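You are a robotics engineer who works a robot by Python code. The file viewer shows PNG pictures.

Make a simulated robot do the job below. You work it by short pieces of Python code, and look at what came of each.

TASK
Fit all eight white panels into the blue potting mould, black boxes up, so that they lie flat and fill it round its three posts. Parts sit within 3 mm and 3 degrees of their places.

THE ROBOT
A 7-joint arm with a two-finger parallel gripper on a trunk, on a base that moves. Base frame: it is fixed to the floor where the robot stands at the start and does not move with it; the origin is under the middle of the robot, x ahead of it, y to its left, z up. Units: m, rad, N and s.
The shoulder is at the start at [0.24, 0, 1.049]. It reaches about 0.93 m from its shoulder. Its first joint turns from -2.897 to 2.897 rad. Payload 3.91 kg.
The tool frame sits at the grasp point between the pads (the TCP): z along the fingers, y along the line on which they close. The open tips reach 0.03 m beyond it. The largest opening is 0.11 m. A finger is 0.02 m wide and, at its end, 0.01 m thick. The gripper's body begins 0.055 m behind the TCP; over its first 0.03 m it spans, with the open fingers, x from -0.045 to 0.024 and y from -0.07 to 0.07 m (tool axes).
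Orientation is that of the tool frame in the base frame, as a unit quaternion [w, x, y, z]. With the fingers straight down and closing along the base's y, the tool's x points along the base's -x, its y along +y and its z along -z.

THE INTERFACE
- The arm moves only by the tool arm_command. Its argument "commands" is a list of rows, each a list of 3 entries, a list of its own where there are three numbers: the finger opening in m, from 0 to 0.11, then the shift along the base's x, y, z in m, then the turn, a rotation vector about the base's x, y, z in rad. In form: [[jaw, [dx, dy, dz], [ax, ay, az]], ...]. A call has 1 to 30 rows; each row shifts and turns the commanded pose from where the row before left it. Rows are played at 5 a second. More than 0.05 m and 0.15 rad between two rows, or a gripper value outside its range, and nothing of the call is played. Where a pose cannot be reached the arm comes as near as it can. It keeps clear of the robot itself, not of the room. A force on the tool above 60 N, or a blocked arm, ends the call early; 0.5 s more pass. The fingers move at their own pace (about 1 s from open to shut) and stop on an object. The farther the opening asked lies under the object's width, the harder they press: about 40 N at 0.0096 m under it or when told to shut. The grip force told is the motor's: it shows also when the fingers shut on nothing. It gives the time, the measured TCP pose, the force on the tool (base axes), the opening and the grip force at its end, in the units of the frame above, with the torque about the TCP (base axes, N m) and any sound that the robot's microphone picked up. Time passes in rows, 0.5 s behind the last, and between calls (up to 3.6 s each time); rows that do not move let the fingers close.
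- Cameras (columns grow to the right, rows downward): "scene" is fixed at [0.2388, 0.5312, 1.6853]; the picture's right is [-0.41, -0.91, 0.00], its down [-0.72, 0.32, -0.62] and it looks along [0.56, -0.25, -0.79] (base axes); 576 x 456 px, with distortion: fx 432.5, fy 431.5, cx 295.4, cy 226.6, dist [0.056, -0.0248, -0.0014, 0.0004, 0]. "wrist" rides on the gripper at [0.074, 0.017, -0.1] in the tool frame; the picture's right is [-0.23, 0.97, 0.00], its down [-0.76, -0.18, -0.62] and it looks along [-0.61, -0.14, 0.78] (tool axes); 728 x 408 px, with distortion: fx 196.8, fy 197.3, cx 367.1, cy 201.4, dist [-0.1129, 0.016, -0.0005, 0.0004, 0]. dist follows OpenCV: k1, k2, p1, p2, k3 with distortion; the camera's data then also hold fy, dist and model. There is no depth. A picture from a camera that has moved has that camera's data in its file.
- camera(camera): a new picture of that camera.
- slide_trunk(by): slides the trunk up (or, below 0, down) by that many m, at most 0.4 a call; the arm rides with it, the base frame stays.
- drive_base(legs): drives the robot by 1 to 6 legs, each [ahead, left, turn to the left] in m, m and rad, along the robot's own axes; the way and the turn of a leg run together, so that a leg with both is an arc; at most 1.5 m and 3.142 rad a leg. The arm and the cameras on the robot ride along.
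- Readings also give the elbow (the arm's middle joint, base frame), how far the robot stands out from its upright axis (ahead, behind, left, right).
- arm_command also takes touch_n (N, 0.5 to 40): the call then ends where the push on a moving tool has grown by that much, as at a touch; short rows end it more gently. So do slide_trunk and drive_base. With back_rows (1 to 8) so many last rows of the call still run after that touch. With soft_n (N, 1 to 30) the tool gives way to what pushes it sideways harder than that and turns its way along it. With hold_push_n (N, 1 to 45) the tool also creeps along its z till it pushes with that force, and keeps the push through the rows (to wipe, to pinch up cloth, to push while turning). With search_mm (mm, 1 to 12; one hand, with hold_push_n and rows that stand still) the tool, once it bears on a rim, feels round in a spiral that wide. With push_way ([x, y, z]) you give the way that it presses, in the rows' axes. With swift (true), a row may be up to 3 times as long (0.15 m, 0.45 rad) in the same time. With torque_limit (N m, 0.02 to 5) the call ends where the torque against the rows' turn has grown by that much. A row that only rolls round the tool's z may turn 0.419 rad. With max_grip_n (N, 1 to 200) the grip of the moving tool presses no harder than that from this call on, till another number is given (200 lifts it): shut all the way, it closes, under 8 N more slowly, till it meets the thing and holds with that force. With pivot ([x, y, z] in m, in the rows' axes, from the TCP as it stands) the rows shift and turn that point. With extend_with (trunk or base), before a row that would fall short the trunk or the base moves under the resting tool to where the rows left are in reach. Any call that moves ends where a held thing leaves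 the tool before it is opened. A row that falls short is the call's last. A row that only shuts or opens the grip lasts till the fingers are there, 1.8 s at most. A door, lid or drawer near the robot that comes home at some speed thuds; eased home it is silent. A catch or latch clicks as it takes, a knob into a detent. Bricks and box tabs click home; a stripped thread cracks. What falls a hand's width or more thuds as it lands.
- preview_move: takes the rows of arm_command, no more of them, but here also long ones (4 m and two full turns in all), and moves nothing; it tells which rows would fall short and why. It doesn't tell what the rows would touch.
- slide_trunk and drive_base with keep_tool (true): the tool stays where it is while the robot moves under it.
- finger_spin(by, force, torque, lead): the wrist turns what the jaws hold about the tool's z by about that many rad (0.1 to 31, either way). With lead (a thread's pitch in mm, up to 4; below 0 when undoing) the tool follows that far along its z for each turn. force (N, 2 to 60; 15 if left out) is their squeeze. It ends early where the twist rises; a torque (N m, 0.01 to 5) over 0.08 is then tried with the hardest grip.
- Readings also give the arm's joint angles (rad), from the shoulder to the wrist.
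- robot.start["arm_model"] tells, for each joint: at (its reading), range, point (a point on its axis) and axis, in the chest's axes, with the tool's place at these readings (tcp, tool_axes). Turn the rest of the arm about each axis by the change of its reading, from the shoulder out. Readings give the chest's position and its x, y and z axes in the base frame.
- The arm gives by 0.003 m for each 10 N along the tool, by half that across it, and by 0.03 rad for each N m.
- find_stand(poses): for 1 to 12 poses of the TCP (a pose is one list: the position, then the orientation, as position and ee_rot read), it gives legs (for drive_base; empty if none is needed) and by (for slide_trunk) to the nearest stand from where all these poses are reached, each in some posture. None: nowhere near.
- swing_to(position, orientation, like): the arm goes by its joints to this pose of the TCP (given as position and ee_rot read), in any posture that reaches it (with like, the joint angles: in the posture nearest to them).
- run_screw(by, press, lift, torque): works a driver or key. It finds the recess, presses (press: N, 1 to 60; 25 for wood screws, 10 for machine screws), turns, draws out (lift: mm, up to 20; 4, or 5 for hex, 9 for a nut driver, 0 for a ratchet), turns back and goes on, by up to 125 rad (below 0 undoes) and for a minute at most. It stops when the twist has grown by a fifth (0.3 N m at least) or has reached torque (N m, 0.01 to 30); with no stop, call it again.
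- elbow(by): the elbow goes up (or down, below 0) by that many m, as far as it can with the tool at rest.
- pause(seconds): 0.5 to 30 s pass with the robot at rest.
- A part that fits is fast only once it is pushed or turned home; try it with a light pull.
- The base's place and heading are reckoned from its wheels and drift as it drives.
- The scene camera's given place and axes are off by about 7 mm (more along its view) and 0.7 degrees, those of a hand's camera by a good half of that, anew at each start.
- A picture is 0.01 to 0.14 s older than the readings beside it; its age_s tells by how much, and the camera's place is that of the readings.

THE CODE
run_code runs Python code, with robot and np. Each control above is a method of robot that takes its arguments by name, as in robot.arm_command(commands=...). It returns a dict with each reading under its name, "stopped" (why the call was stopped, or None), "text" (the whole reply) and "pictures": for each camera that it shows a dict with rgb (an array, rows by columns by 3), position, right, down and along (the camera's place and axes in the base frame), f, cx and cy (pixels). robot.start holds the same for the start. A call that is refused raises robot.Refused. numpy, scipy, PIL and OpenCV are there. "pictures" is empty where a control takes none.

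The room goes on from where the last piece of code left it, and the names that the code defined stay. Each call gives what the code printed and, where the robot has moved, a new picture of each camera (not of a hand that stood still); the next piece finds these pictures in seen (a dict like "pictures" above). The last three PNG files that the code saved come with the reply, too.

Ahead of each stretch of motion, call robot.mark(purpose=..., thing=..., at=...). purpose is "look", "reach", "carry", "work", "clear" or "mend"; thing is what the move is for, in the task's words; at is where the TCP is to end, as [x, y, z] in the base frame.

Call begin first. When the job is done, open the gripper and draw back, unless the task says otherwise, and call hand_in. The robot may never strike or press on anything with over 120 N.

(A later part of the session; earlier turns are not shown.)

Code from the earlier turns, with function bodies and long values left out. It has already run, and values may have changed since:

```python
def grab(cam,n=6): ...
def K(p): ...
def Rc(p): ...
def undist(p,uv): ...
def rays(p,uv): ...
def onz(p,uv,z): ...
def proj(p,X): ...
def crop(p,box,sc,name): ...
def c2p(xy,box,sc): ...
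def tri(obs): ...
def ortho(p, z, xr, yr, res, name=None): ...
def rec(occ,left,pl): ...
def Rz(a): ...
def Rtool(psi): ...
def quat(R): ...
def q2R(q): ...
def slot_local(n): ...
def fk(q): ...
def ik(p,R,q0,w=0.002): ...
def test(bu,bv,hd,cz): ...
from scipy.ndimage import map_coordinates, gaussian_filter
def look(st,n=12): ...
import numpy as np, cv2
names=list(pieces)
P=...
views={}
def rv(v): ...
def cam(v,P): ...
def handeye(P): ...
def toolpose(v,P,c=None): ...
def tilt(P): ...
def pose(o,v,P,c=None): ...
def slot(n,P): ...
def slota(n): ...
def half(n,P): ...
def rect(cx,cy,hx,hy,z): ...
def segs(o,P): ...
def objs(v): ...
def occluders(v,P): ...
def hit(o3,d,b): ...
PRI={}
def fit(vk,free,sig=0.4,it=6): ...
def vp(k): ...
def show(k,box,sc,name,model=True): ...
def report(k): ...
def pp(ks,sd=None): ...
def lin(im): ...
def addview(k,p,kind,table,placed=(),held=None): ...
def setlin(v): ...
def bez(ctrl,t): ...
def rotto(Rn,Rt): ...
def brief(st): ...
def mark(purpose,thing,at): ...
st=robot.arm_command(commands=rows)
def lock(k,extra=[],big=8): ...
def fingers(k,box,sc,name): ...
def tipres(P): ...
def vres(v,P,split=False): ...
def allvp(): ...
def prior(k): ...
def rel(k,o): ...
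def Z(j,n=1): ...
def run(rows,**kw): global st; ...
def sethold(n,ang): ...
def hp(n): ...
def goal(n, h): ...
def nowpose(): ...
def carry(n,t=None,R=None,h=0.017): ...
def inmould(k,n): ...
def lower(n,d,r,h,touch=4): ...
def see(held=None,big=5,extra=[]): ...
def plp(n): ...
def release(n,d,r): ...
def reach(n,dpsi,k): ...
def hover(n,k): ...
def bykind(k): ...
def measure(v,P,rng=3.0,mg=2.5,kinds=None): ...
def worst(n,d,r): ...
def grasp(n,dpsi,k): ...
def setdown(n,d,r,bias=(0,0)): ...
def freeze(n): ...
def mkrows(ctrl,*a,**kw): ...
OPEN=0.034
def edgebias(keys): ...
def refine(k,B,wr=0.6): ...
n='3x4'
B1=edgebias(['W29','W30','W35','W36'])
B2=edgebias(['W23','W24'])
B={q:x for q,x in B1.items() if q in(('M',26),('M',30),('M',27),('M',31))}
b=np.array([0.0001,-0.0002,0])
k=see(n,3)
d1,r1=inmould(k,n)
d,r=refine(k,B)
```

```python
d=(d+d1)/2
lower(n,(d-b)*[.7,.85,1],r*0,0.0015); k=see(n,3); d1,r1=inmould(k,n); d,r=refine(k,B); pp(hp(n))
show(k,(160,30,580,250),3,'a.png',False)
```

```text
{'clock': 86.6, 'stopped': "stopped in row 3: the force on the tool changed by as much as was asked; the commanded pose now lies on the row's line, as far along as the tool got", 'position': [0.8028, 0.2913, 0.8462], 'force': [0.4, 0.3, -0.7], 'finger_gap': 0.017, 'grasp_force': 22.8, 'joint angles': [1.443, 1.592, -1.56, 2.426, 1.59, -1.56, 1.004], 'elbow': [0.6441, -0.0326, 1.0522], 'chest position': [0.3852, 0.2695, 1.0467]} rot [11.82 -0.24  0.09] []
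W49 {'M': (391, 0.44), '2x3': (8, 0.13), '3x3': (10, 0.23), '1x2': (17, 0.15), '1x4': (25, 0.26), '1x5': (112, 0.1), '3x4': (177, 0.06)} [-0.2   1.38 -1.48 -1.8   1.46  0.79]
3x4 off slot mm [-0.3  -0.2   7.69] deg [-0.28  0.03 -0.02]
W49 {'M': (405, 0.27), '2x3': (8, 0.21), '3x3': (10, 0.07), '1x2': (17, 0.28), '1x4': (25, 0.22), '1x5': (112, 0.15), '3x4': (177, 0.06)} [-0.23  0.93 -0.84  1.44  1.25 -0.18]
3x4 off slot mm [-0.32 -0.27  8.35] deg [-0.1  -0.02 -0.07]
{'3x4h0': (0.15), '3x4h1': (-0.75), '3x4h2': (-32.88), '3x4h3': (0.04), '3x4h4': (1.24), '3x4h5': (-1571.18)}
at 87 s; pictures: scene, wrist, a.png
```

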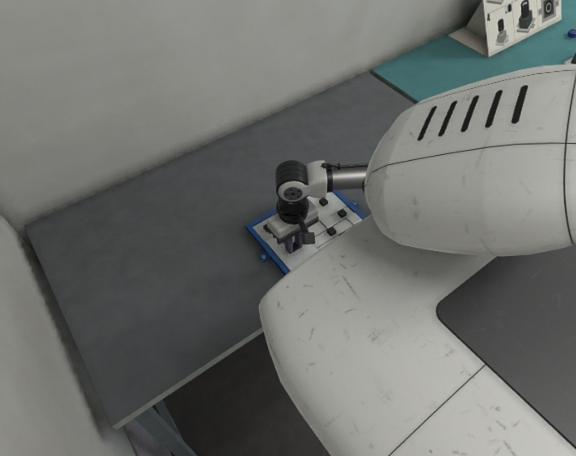

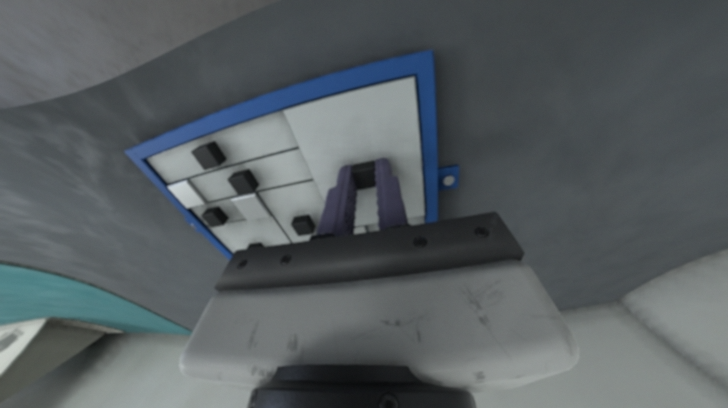

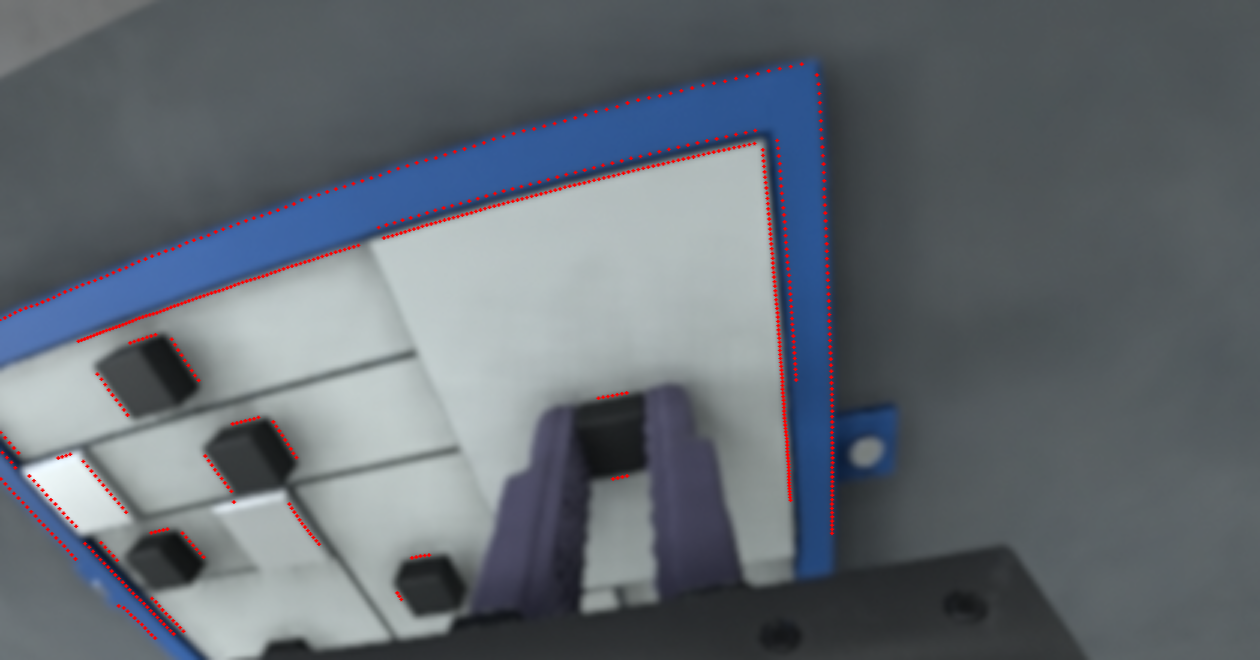

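```python
print(st['text'])
def profile(k,a,b,dirn,z,lo=-5,hi=5):
    v=views[k];c=cam(v,P);m,Rm=pose('M',v,P);L=lin(v['img']);q=np.arange(lo,hi+.01,.5);out=[]
    for s_ in q:
        X=np.c_[np.linspace(a,b,30)+np.array(dirn)*s_/1000,np.full(30,z)]@Rm.T+m;uv=proj(c,X)
        out.append([map_coordinates(L[...,ch],[uv[:,1],uv[:,0]],order=1).mean() for ch in(0,2)])
    out=np.array(out);print(k,'mm ',' '.join('%5.1f'%x for x in q));print(k,'red',' '.join('%5.0f'%x for x in out[:,0]));print(k,'blu',' '.join('%5.0f'%x for x in out[:,1]))
c_=P['c']
print('near rim (+ = inward), at rim height'); profile(k,(-3*c_,.045),(-3*c_,.11),(1,0),.0057)
print('left rim'); profile(k,(-.08,4*c_),(-.04,4*c_),(0,-1),.0057)
print('near rim, before'); profile('W47',(-3*c_,.065),(-3*c_,.085),(1,0),.0057)
print('far rim foot, floor height'); profile('W10',(3*c_,.005),(3*c_,.025),(-1,0),0)
print('left rim foot, floor height'); profile('W4',(-.055,4*c_),(-.035,4*c_),(0,-1),0)
print('right rim foot'); profile('W29',(-.085,-4*c_),(-.065,-4*c_),(0,1),0)
print('post near foot (+ = into post), floor height'); profile('W25',(c_,.036),(c_,.054),(1,0),0);profile('W6',(c_,.036),(c_,.054),(1,0),0);profile('W19',(c_,.036),(c_,.054),(1,0),0)
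v=views[k]
crop(dict(img=v['img']*1.3),(275,55,445,135),8,'a.png'); crop(dict(img=v['img']*1.3),(290,190,450,245),8,'b.png')
S1=grab('scene',6); crop(dict(img=S1['img']*1.4),(235,190,335,285),10,'c.png')
```

```text
clock: 86.6
position: [0.8028, 0.2913, 0.8462]
ee_rot: [0.002, -0.103, 0.995, 0.001]
force: [0.4, 0.3, -0.7]
ft_torque: [0.02, -0.02, -0.01]
finger_gap: 0.017
grasp_force: 22.8
joint angles: [1.443, 1.592, -1.56, 2.426, 1.59, -1.56, 1.004]
elbow: [0.6441, -0.0326, 1.0522]
joints allow a turn about the tool's z of: [1.92, -4.014]
trunk travel left (down, up): [-0.561, 0.121]
robot x, y, heading: [0.2484, 0.2371, 0.233]
stands out: [0.601, 0.34, 0.34, 0.419]
chest position: [0.3852, 0.2695, 1.0467]
chest axes: [[0.9738, 0.2273, -0.0001], [-0.2273, 0.9738, 0.0], [0.0001, 0.0, 1.0]]
stopped in row 3: the force on the tool changed by as much as was asked; the commanded pose now lies on the row's line, as far along as the tool got
near rim (+ = inward), at rim height
W49 mm   -5.0  -4.5  -4.0  -3.5  -3.0  -2.5  -2.0  -1.5  -1.0  -0.5   0.0   0.5   1.0   1.5   2.0   2.5   3.0   3.5   4.0   4.5   5.0
W49 red     8     8     8     8     8     8     7     6     5     5    12    31    62    93   115   125   127   127   127   127   127
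W49 blu    84    84    84    83    82    81    75    62    44    30    30    48    77   108   131   141   143   143   143   143   143
left rim
W49 mm   -5.0  -4.5  -4.0  -3.5  -3.0  -2.5  -2.0  -1.5  -1.0  -0.5   0.0   0.5   1.0   1.5   2.0   2.5   3.0   3.5   4.0   4.5   5.0
W49 red     5     5     5     5     5     5     4     3     3     8    20    43    71    95   109   115   116   116   116   116   116
W49 blu    67    66    66    64    61    54    44    32    24    24    36    58    85   108   123   129   130   130   130   130   130
near rim, before
W47 mm   -5.0  -4.5  -4.0  -3.5  -3.0  -2.5  -2.0  -1.5  -1.0  -0.5   0.0   0.5   1.0   1.5   2.0   2.5   3.0   3.5   4.0   4.5   5.0
W47 red     8     8     8     8     8     8     8     7     5     3     2     1     1     1     1     2     2     3     8    19    41
W47 blu    82    81    79    78    77    75    70    61    48    33    22    15    13    12    12    11    11    13    19    33    57
far rim foot, floor height
W10 mm   -5.0  -4.5  -4.0  -3.5  -3.0  -2.5  -2.0  -1.5  -1.0  -0.5   0.0   0.5   1.0   1.5   2.0   2.5   3.0   3.5   4.0   4.5   5.0
W10 red     4     3     2     1     1     1     1     1     1     1     2     3     3     3     4     4     4     4     4     4     4
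W10 blu    51    43    36    30    25    23    23    24    28    33    38    44    50    54    58    61    63    65    66    67    69
left rim foot, floor height
W4 mm   -5.0  -4.5  -4.0  -3.5  -3.0  -2.5  -2.0  -1.5  -1.0  -0.5   0.0   0.5   1.0   1.5   2.0   2.5   3.0   3.5   4.0   4.5   5.0
W4 red    11     8     6     4     3     2     2     2     2     2     3     3     3     4     4     4     4     5     5     5     5
W4 blu    96    84    71    60    52    49    47    47    48    49    51    53    55    57    59    62    64    67    70    73    75
right rim foot
W29 mm   -5.0  -4.5  -4.0  -3.5  -3.0  -2.5  -2.0  -1.5  -1.0  -0.5   0.0   0.5   1.0   1.5   2.0   2.5   3.0   3.5   4.0   4.5   5.0
W29 red    10    10     8     7     5     3     2     1     1     1     1     2     2     2     3     3     3     3     3     3     4
W29 blu    98    92    83    71    57    43    32    23    17    16    17    20    23    26    27    28    30    31    32    34    36
post near foot (+ = into post), floor height
W25 mm   -5.0  -4.5  -4.0  -3.5  -3.0  -2.5  -2.0  -1.5  -1.0  -0.5   0.0   0.5   1.0   1.5   2.0   2.5   3.0   3.5   4.0   4.5   5.0
W25 red     7     7     6     6     6     6     7     9    13    18    21    22    27    40    65    96   123   137   138   130   123
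W25 blu    74    71    67    64    60    57    56    59    65    70    70    67    67    78   103   132   156   164   160   149   138
W6 mm   -5.0  -4.5  -4.0  -3.5  -3.0  -2.5  -2.0  -1.5  -1.0  -0.5   0.0   0.5   1.0   1.5   2.0   2.5   3.0   3.5   4.0   4.5   5.0
W6 red     3     3     3     3     3     3     4     5     7     8     9     8     7     7     7    11    19    31    47    64    78
W6 blu    42    40    38    37    35    35    36    38    40    41    40    37    33    29    28    31    40    53    69    85    98
W19 mm   -5.0  -4.5  -4.0  -3.5  -3.0  -2.5  -2.0  -1.5  -1.0  -0.5   0.0   0.5   1.0   1.5   2.0   2.5   3.0   3.5   4.0   4.5   5.0
W19 red     7     7     7     7     6     6     7     9    15    23    28    28    32    48    72    91    99    97    93    89    87
W19 blu    87    84    80    76    72    68    65    67    76    85    87    78    76    89   111   125   127   119   110   103    99
at 87 s; pictures: a.png, b.png, c.png
```

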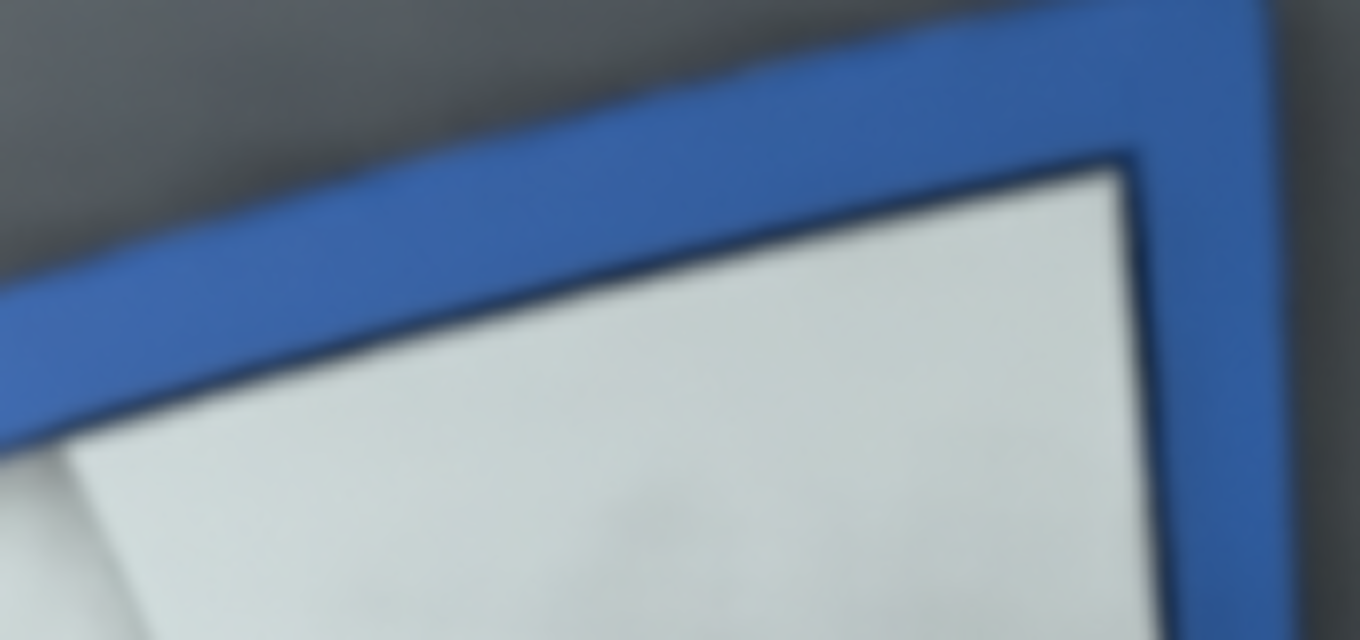

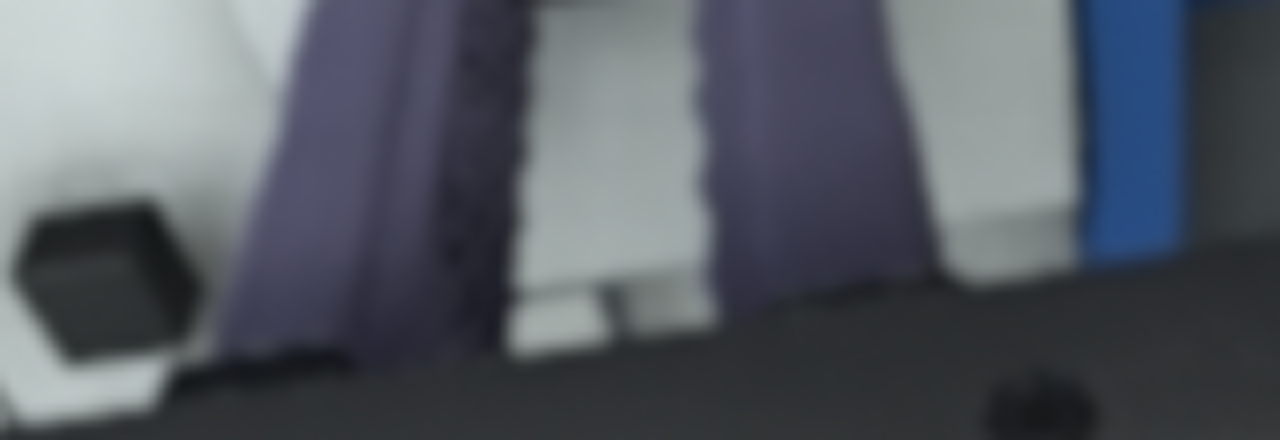

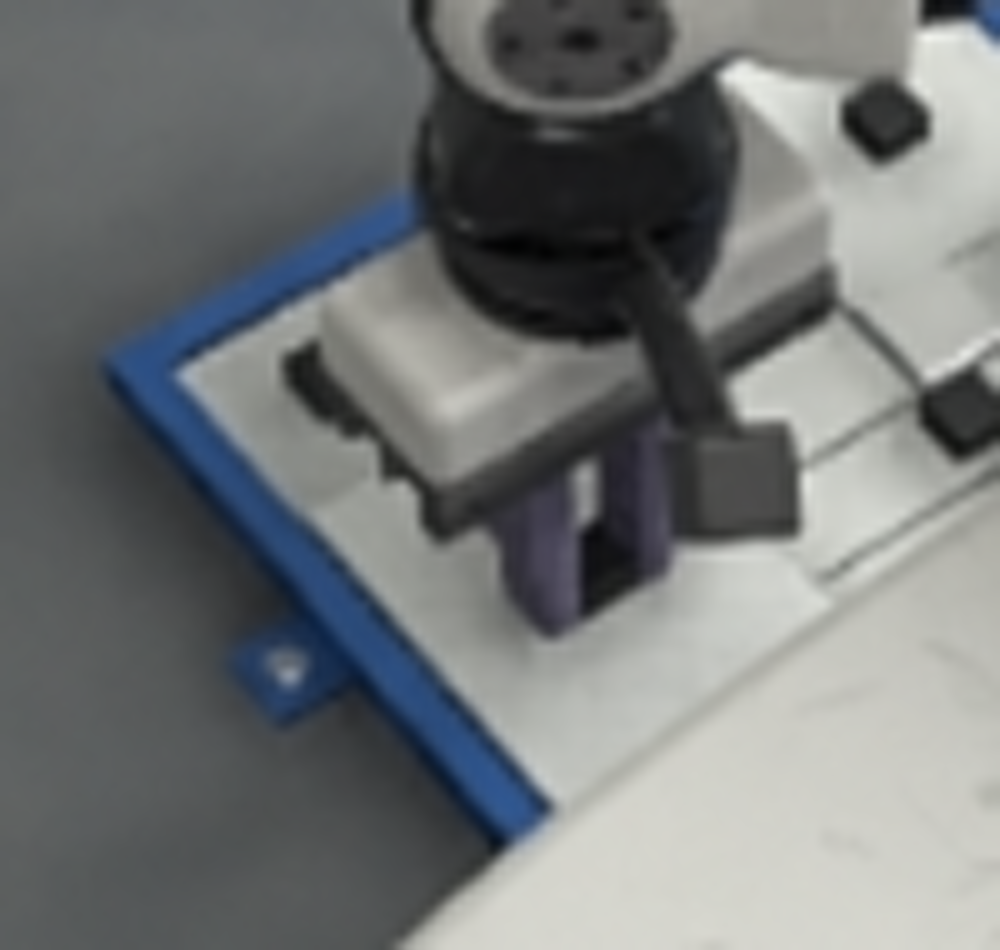

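```python
lower(n,np.array([-0.0003,-0.0001,0.008]),r*0,0.0015,touch=4); k=see(n,3); d1,r1=inmould(k,n); d,r=refine(k,B); pp(hp(n)); print(st['ft_torque'])
show(k,(160,30,580,250),3,'a.png',False)
```

```text
{'clock': 87.5, 'stopped': None, 'position': [0.8033, 0.2911, 0.8423], 'force': [-1.2, -0.2, 0.3], 'finger_gap': 0.017, 'grasp_force': 22.9, 'joint angles': [1.443, 1.585, -1.574, 2.426, 1.573, -1.555, 1.002], 'elbow': [0.6428, -0.0315, 1.0484], 'chest position': [0.3851, 0.2695, 1.0468]} rot [12.05 -0.34 -0.04] []
W50 {'M': (396, 0.48), '2x3': (6, 0.12), '3x3': (8, 0.42), '1x2': (17, 0.1), '1x4': (43, 0.11), '1x5': (142, 0.06), '3x4': (160, 0.06)} [ 0.63  0.39 -1.5  -1.98  1.86  1.2 ]
3x4 off slot mm [0.16 0.05 2.63] deg [-0.27  0.08  0.  ]
W50 {'M': (400, 0.32), '2x3': (6, 0.1), '3x3': (8, 0.26), '1x2': (17, 0.18), '1x4': (43, 0.34), '1x5': (142, 0.25), '3x4': (160, 0.06)} [ 0.53  0.08 -1.58 -0.92  0.44  0.21]
3x4 off slot mm [ 0.2  -0.21  2.66] deg [-0.23 -0.01 -0.05]
{'3x4h0': (0.35), '3x4h1': (-0.83), '3x4h2': (-32.91), '3x4h3': (-0.01), '3x4h4': (1.88), '3x4h5': (-1571.35)}
[0.05, -0.05, 0.0]
at 88 s; pictures: scene, wrist, a.png
```

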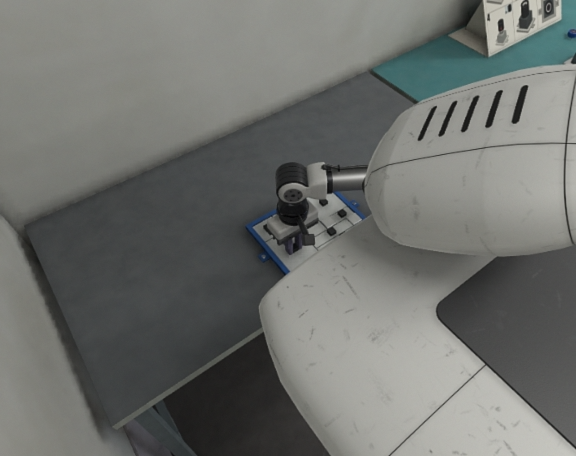

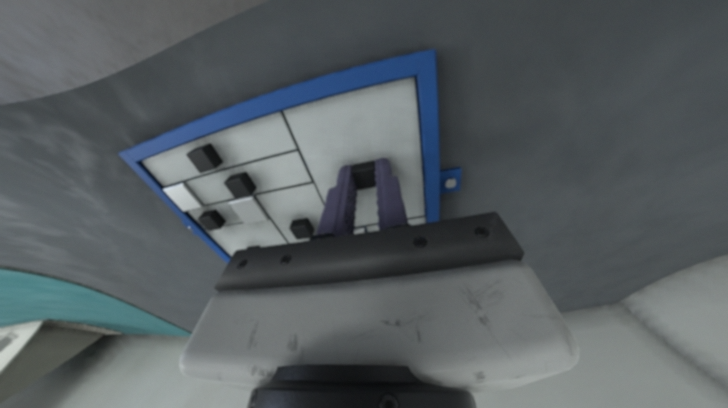

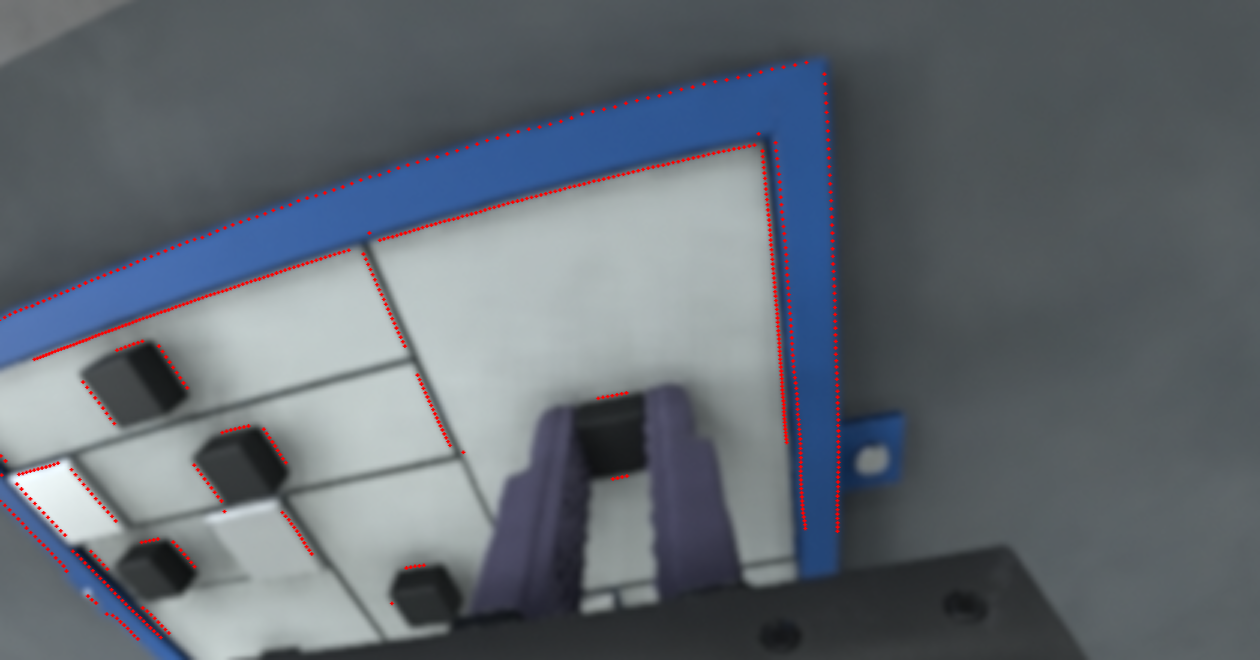

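```python
k=release(n,(d+d1)/2,r)
assert st['finger_gap']>0.028
t,R=toolpose(views[k],P); g=np.array([P['mx'],P['my'],0.99])+Rz(P['ma'])@np.array([0.025,0,0])
mark('clear','blue potting mould with its panels',g)
run(mkrows([t,t+[0,0,0.06],t+[0,0,0.09],g],np.zeros(3),OPEN))
k=see(None,5)
F=[x for m_ in names for x in plp(m_)]
for x in F: PRI[x]=(P[x],0.003 if x[-1]!='a' else .03)
lock(k,F,big=2.5)
for m_ in names: inmould(k,m_)
v=views[k]; crop(dict(img=v['img']*1.15),(235,0,505,190),5,'a.png'); show(k,(235,0,505,190),5,'b.png')
S1=grab('scene',6); crop(dict(img=S1['img']*1.3),(235,170,390,290),8,'c.png')
```

```text
{'clock': 88.3, 'stopped': None, 'position': [0.803, 0.2916, 0.8421], 'force': [0.2, 1.3, 3.2], 'finger_gap': 0.0337, 'grasp_force': 0.1, 'joint angles': [1.443, 1.585, -1.576, 2.426, 1.573, -1.553, 1.004], 'elbow': [0.6437, -0.0334, 1.0514], 'chest position': [0.385, 0.2696, 1.0468]} rot [11.93 -0.35  0.08] []
W51 {'M': (377, 0.56), '3x3': (7, 0.26), '1x2': (17, 0.16), '1x4': (24, 0.34), '1x5': (120, 0.06), '3x4': (161, 0.08)} [ 0.24  0.21 -0.99  0.89  0.05  1.72]
3x4 off slot mm [ 0.34 -0.82  2.8 ] deg [ 0.    0.   -0.09]
{'clock': 90.2, 'stopped': None, 'position': [0.8738, 0.2252, 0.9897], 'force': [0.1, -0.3, -0.3], 'finger_gap': 0.034, 'grasp_force': 0.2, 'joint angles': [1.485, 1.787, -1.274, 2.093, 1.908, -1.707, 0.684], 'elbow': [0.6213, -0.0279, 1.1343], 'chest position': [0.3852, 0.2695, 1.047]} rot [12.05 -0.23 -0.02] []
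W52 {'M': (429, 0.29), '2x3': (20, 0.53), '3x3': (13, 0.22), '1x3': (8, 0.23), '2x2': (17, 0.1), '1x2': (15, 0.1), '1x4': (23, 0.31), '1x5': (21, 0.26), '3x4': (56, 0.13)} [ 1.24  0.67  1.44  2.14  4.55 -0.64]
W52 {'M': (408, 0.26), '2x3': (20, 0.24), '3x3': (13, 0.08), '1x3': (8, 0.15), '2x2': (17, 0.08), '1x2': (15, 0.07), '1x4': (23, 0.3), '1x5': (21, 0.34), '3x4': (86, 0.09)} [ 0.27  0.7   0.92  1.97  1.08 -0.83]
1x2 off slot mm [-0.05  0.67  2.8 ] deg [ 0.    0.   -0.13]
1x3 off slot mm [ 0.29 -0.98  2.8 ] deg [ 0.   0.  -0.2]
1x4 off slot mm [ 0.14 -0.47  2.8 ] deg [ 0.    0.   -0.05]
1x5 off slot mm [ 0.06 -0.14  2.8 ] deg [ 0.    0.   -0.14]
2x2 off slot mm [0.23 0.7  2.8 ] deg [0.   0.   0.09]
2x3 off slot mm [ 0.79 -0.56  2.8 ] deg [ 0.    0.   -0.17]
3x3 off slot mm [-0.65 -0.34  2.8 ] deg [ 0.    0.   -0.06]
3x4 off slot mm [ 0.47 -1.17  2.8 ] deg [ 0.    0.   -0.29]
at 90 s; pictures: scene, wrist, a.png, b.png, c.png
```

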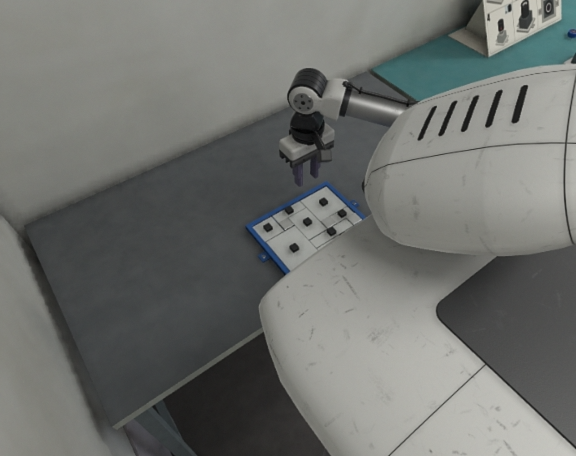

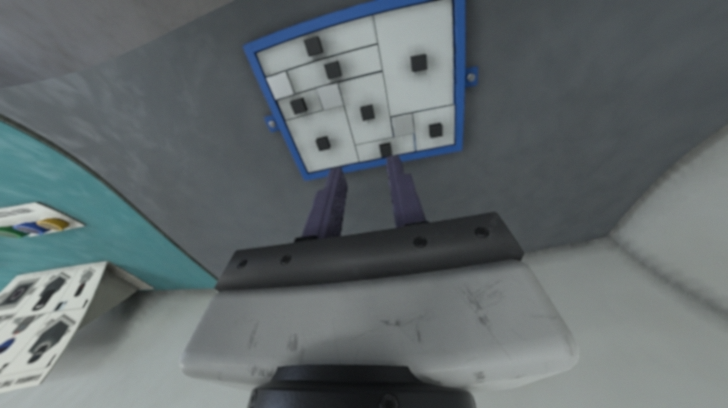

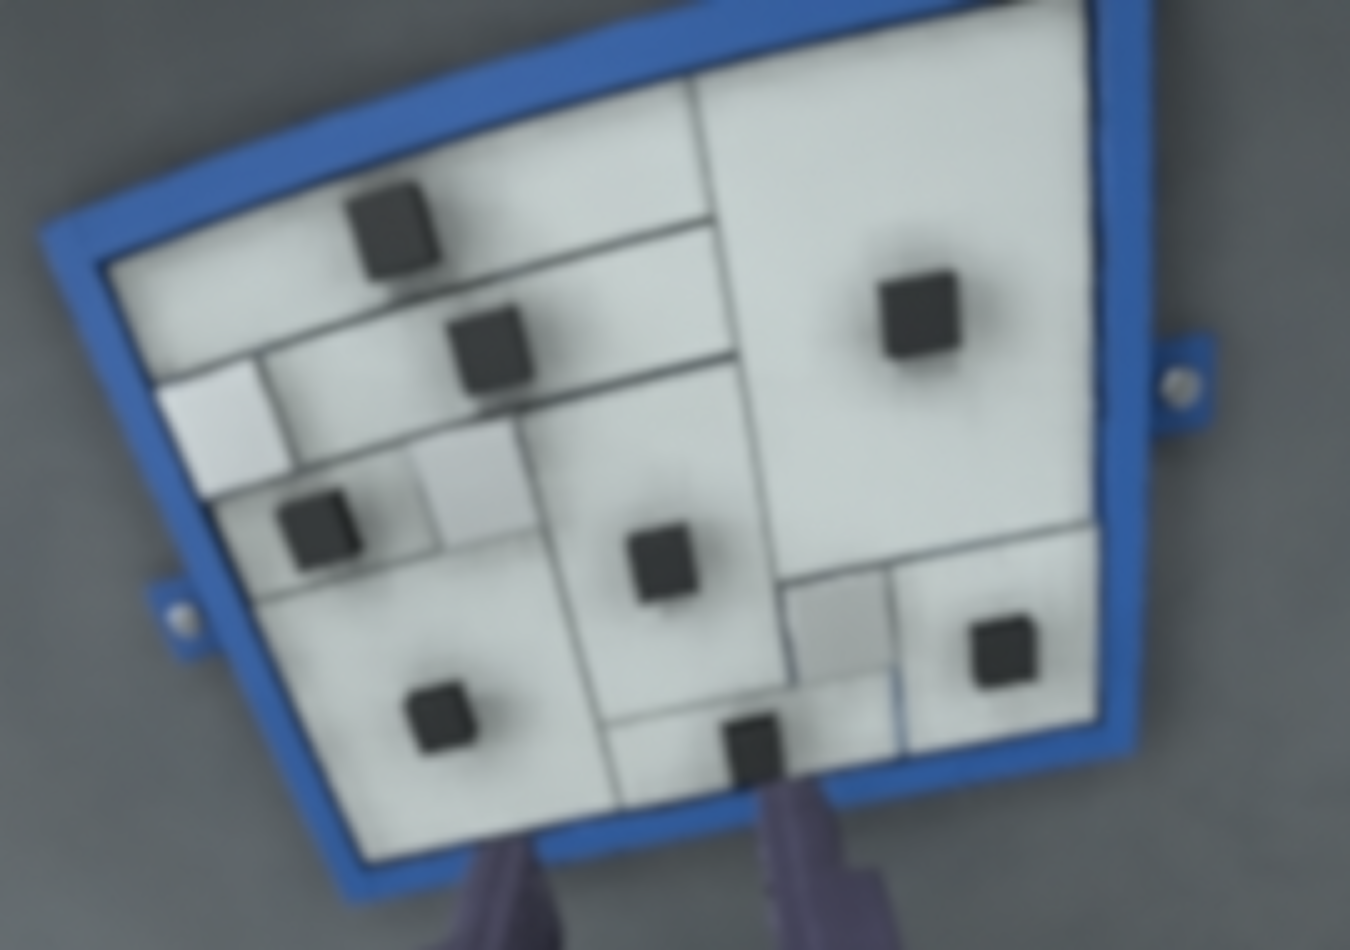

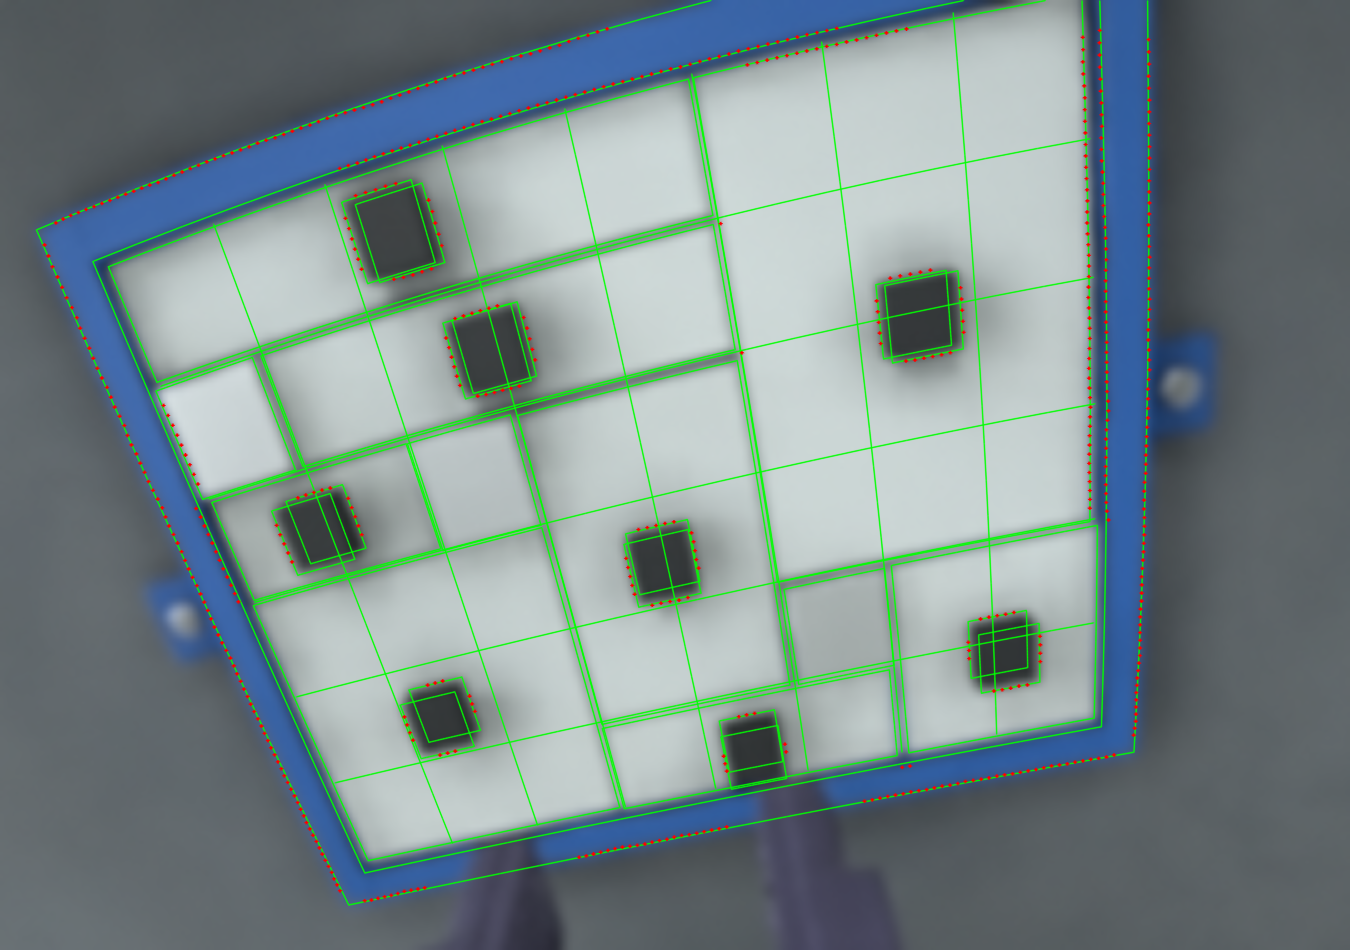

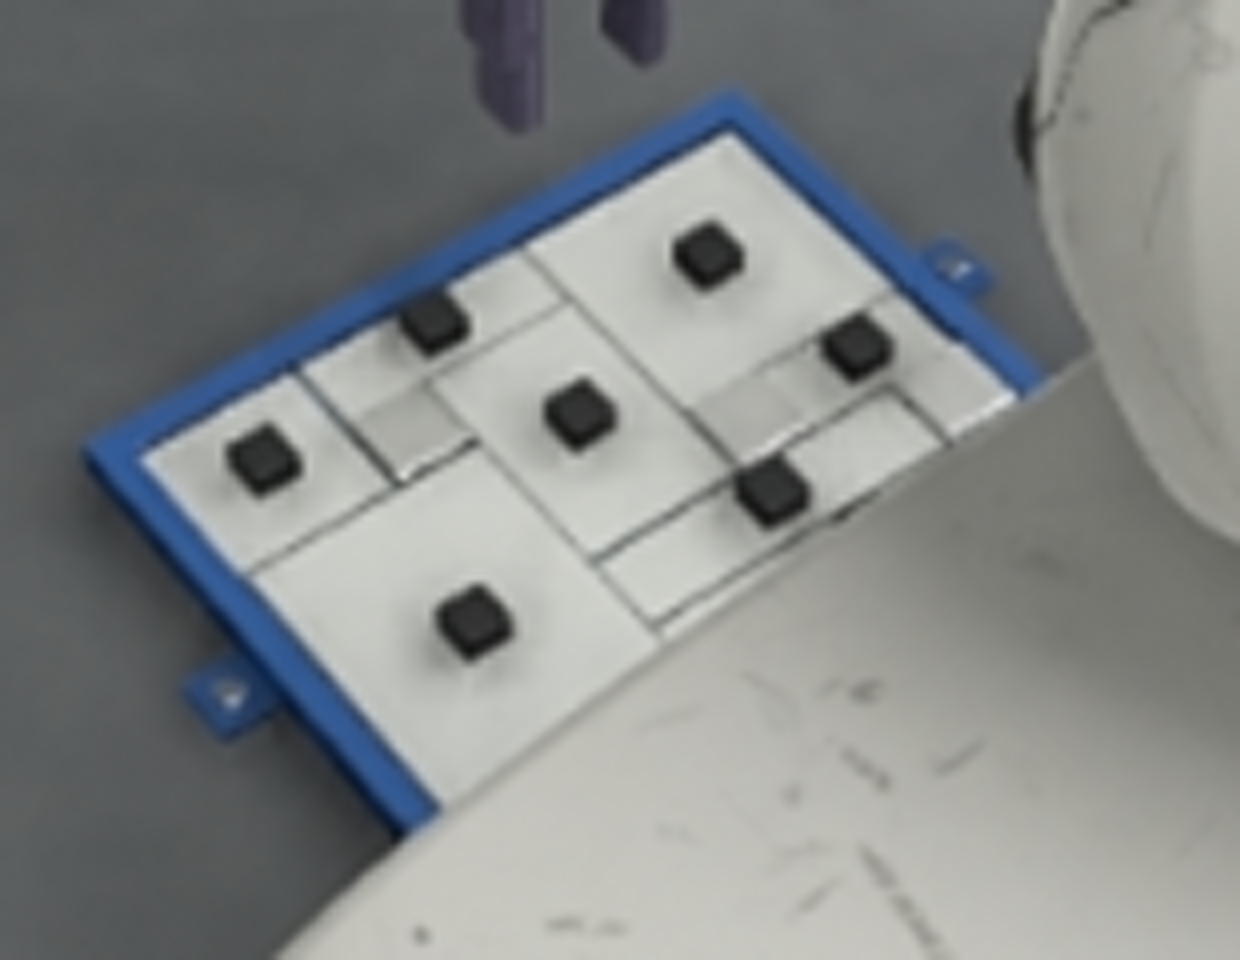

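Request:
hand_in()

```text
Handed in.
```

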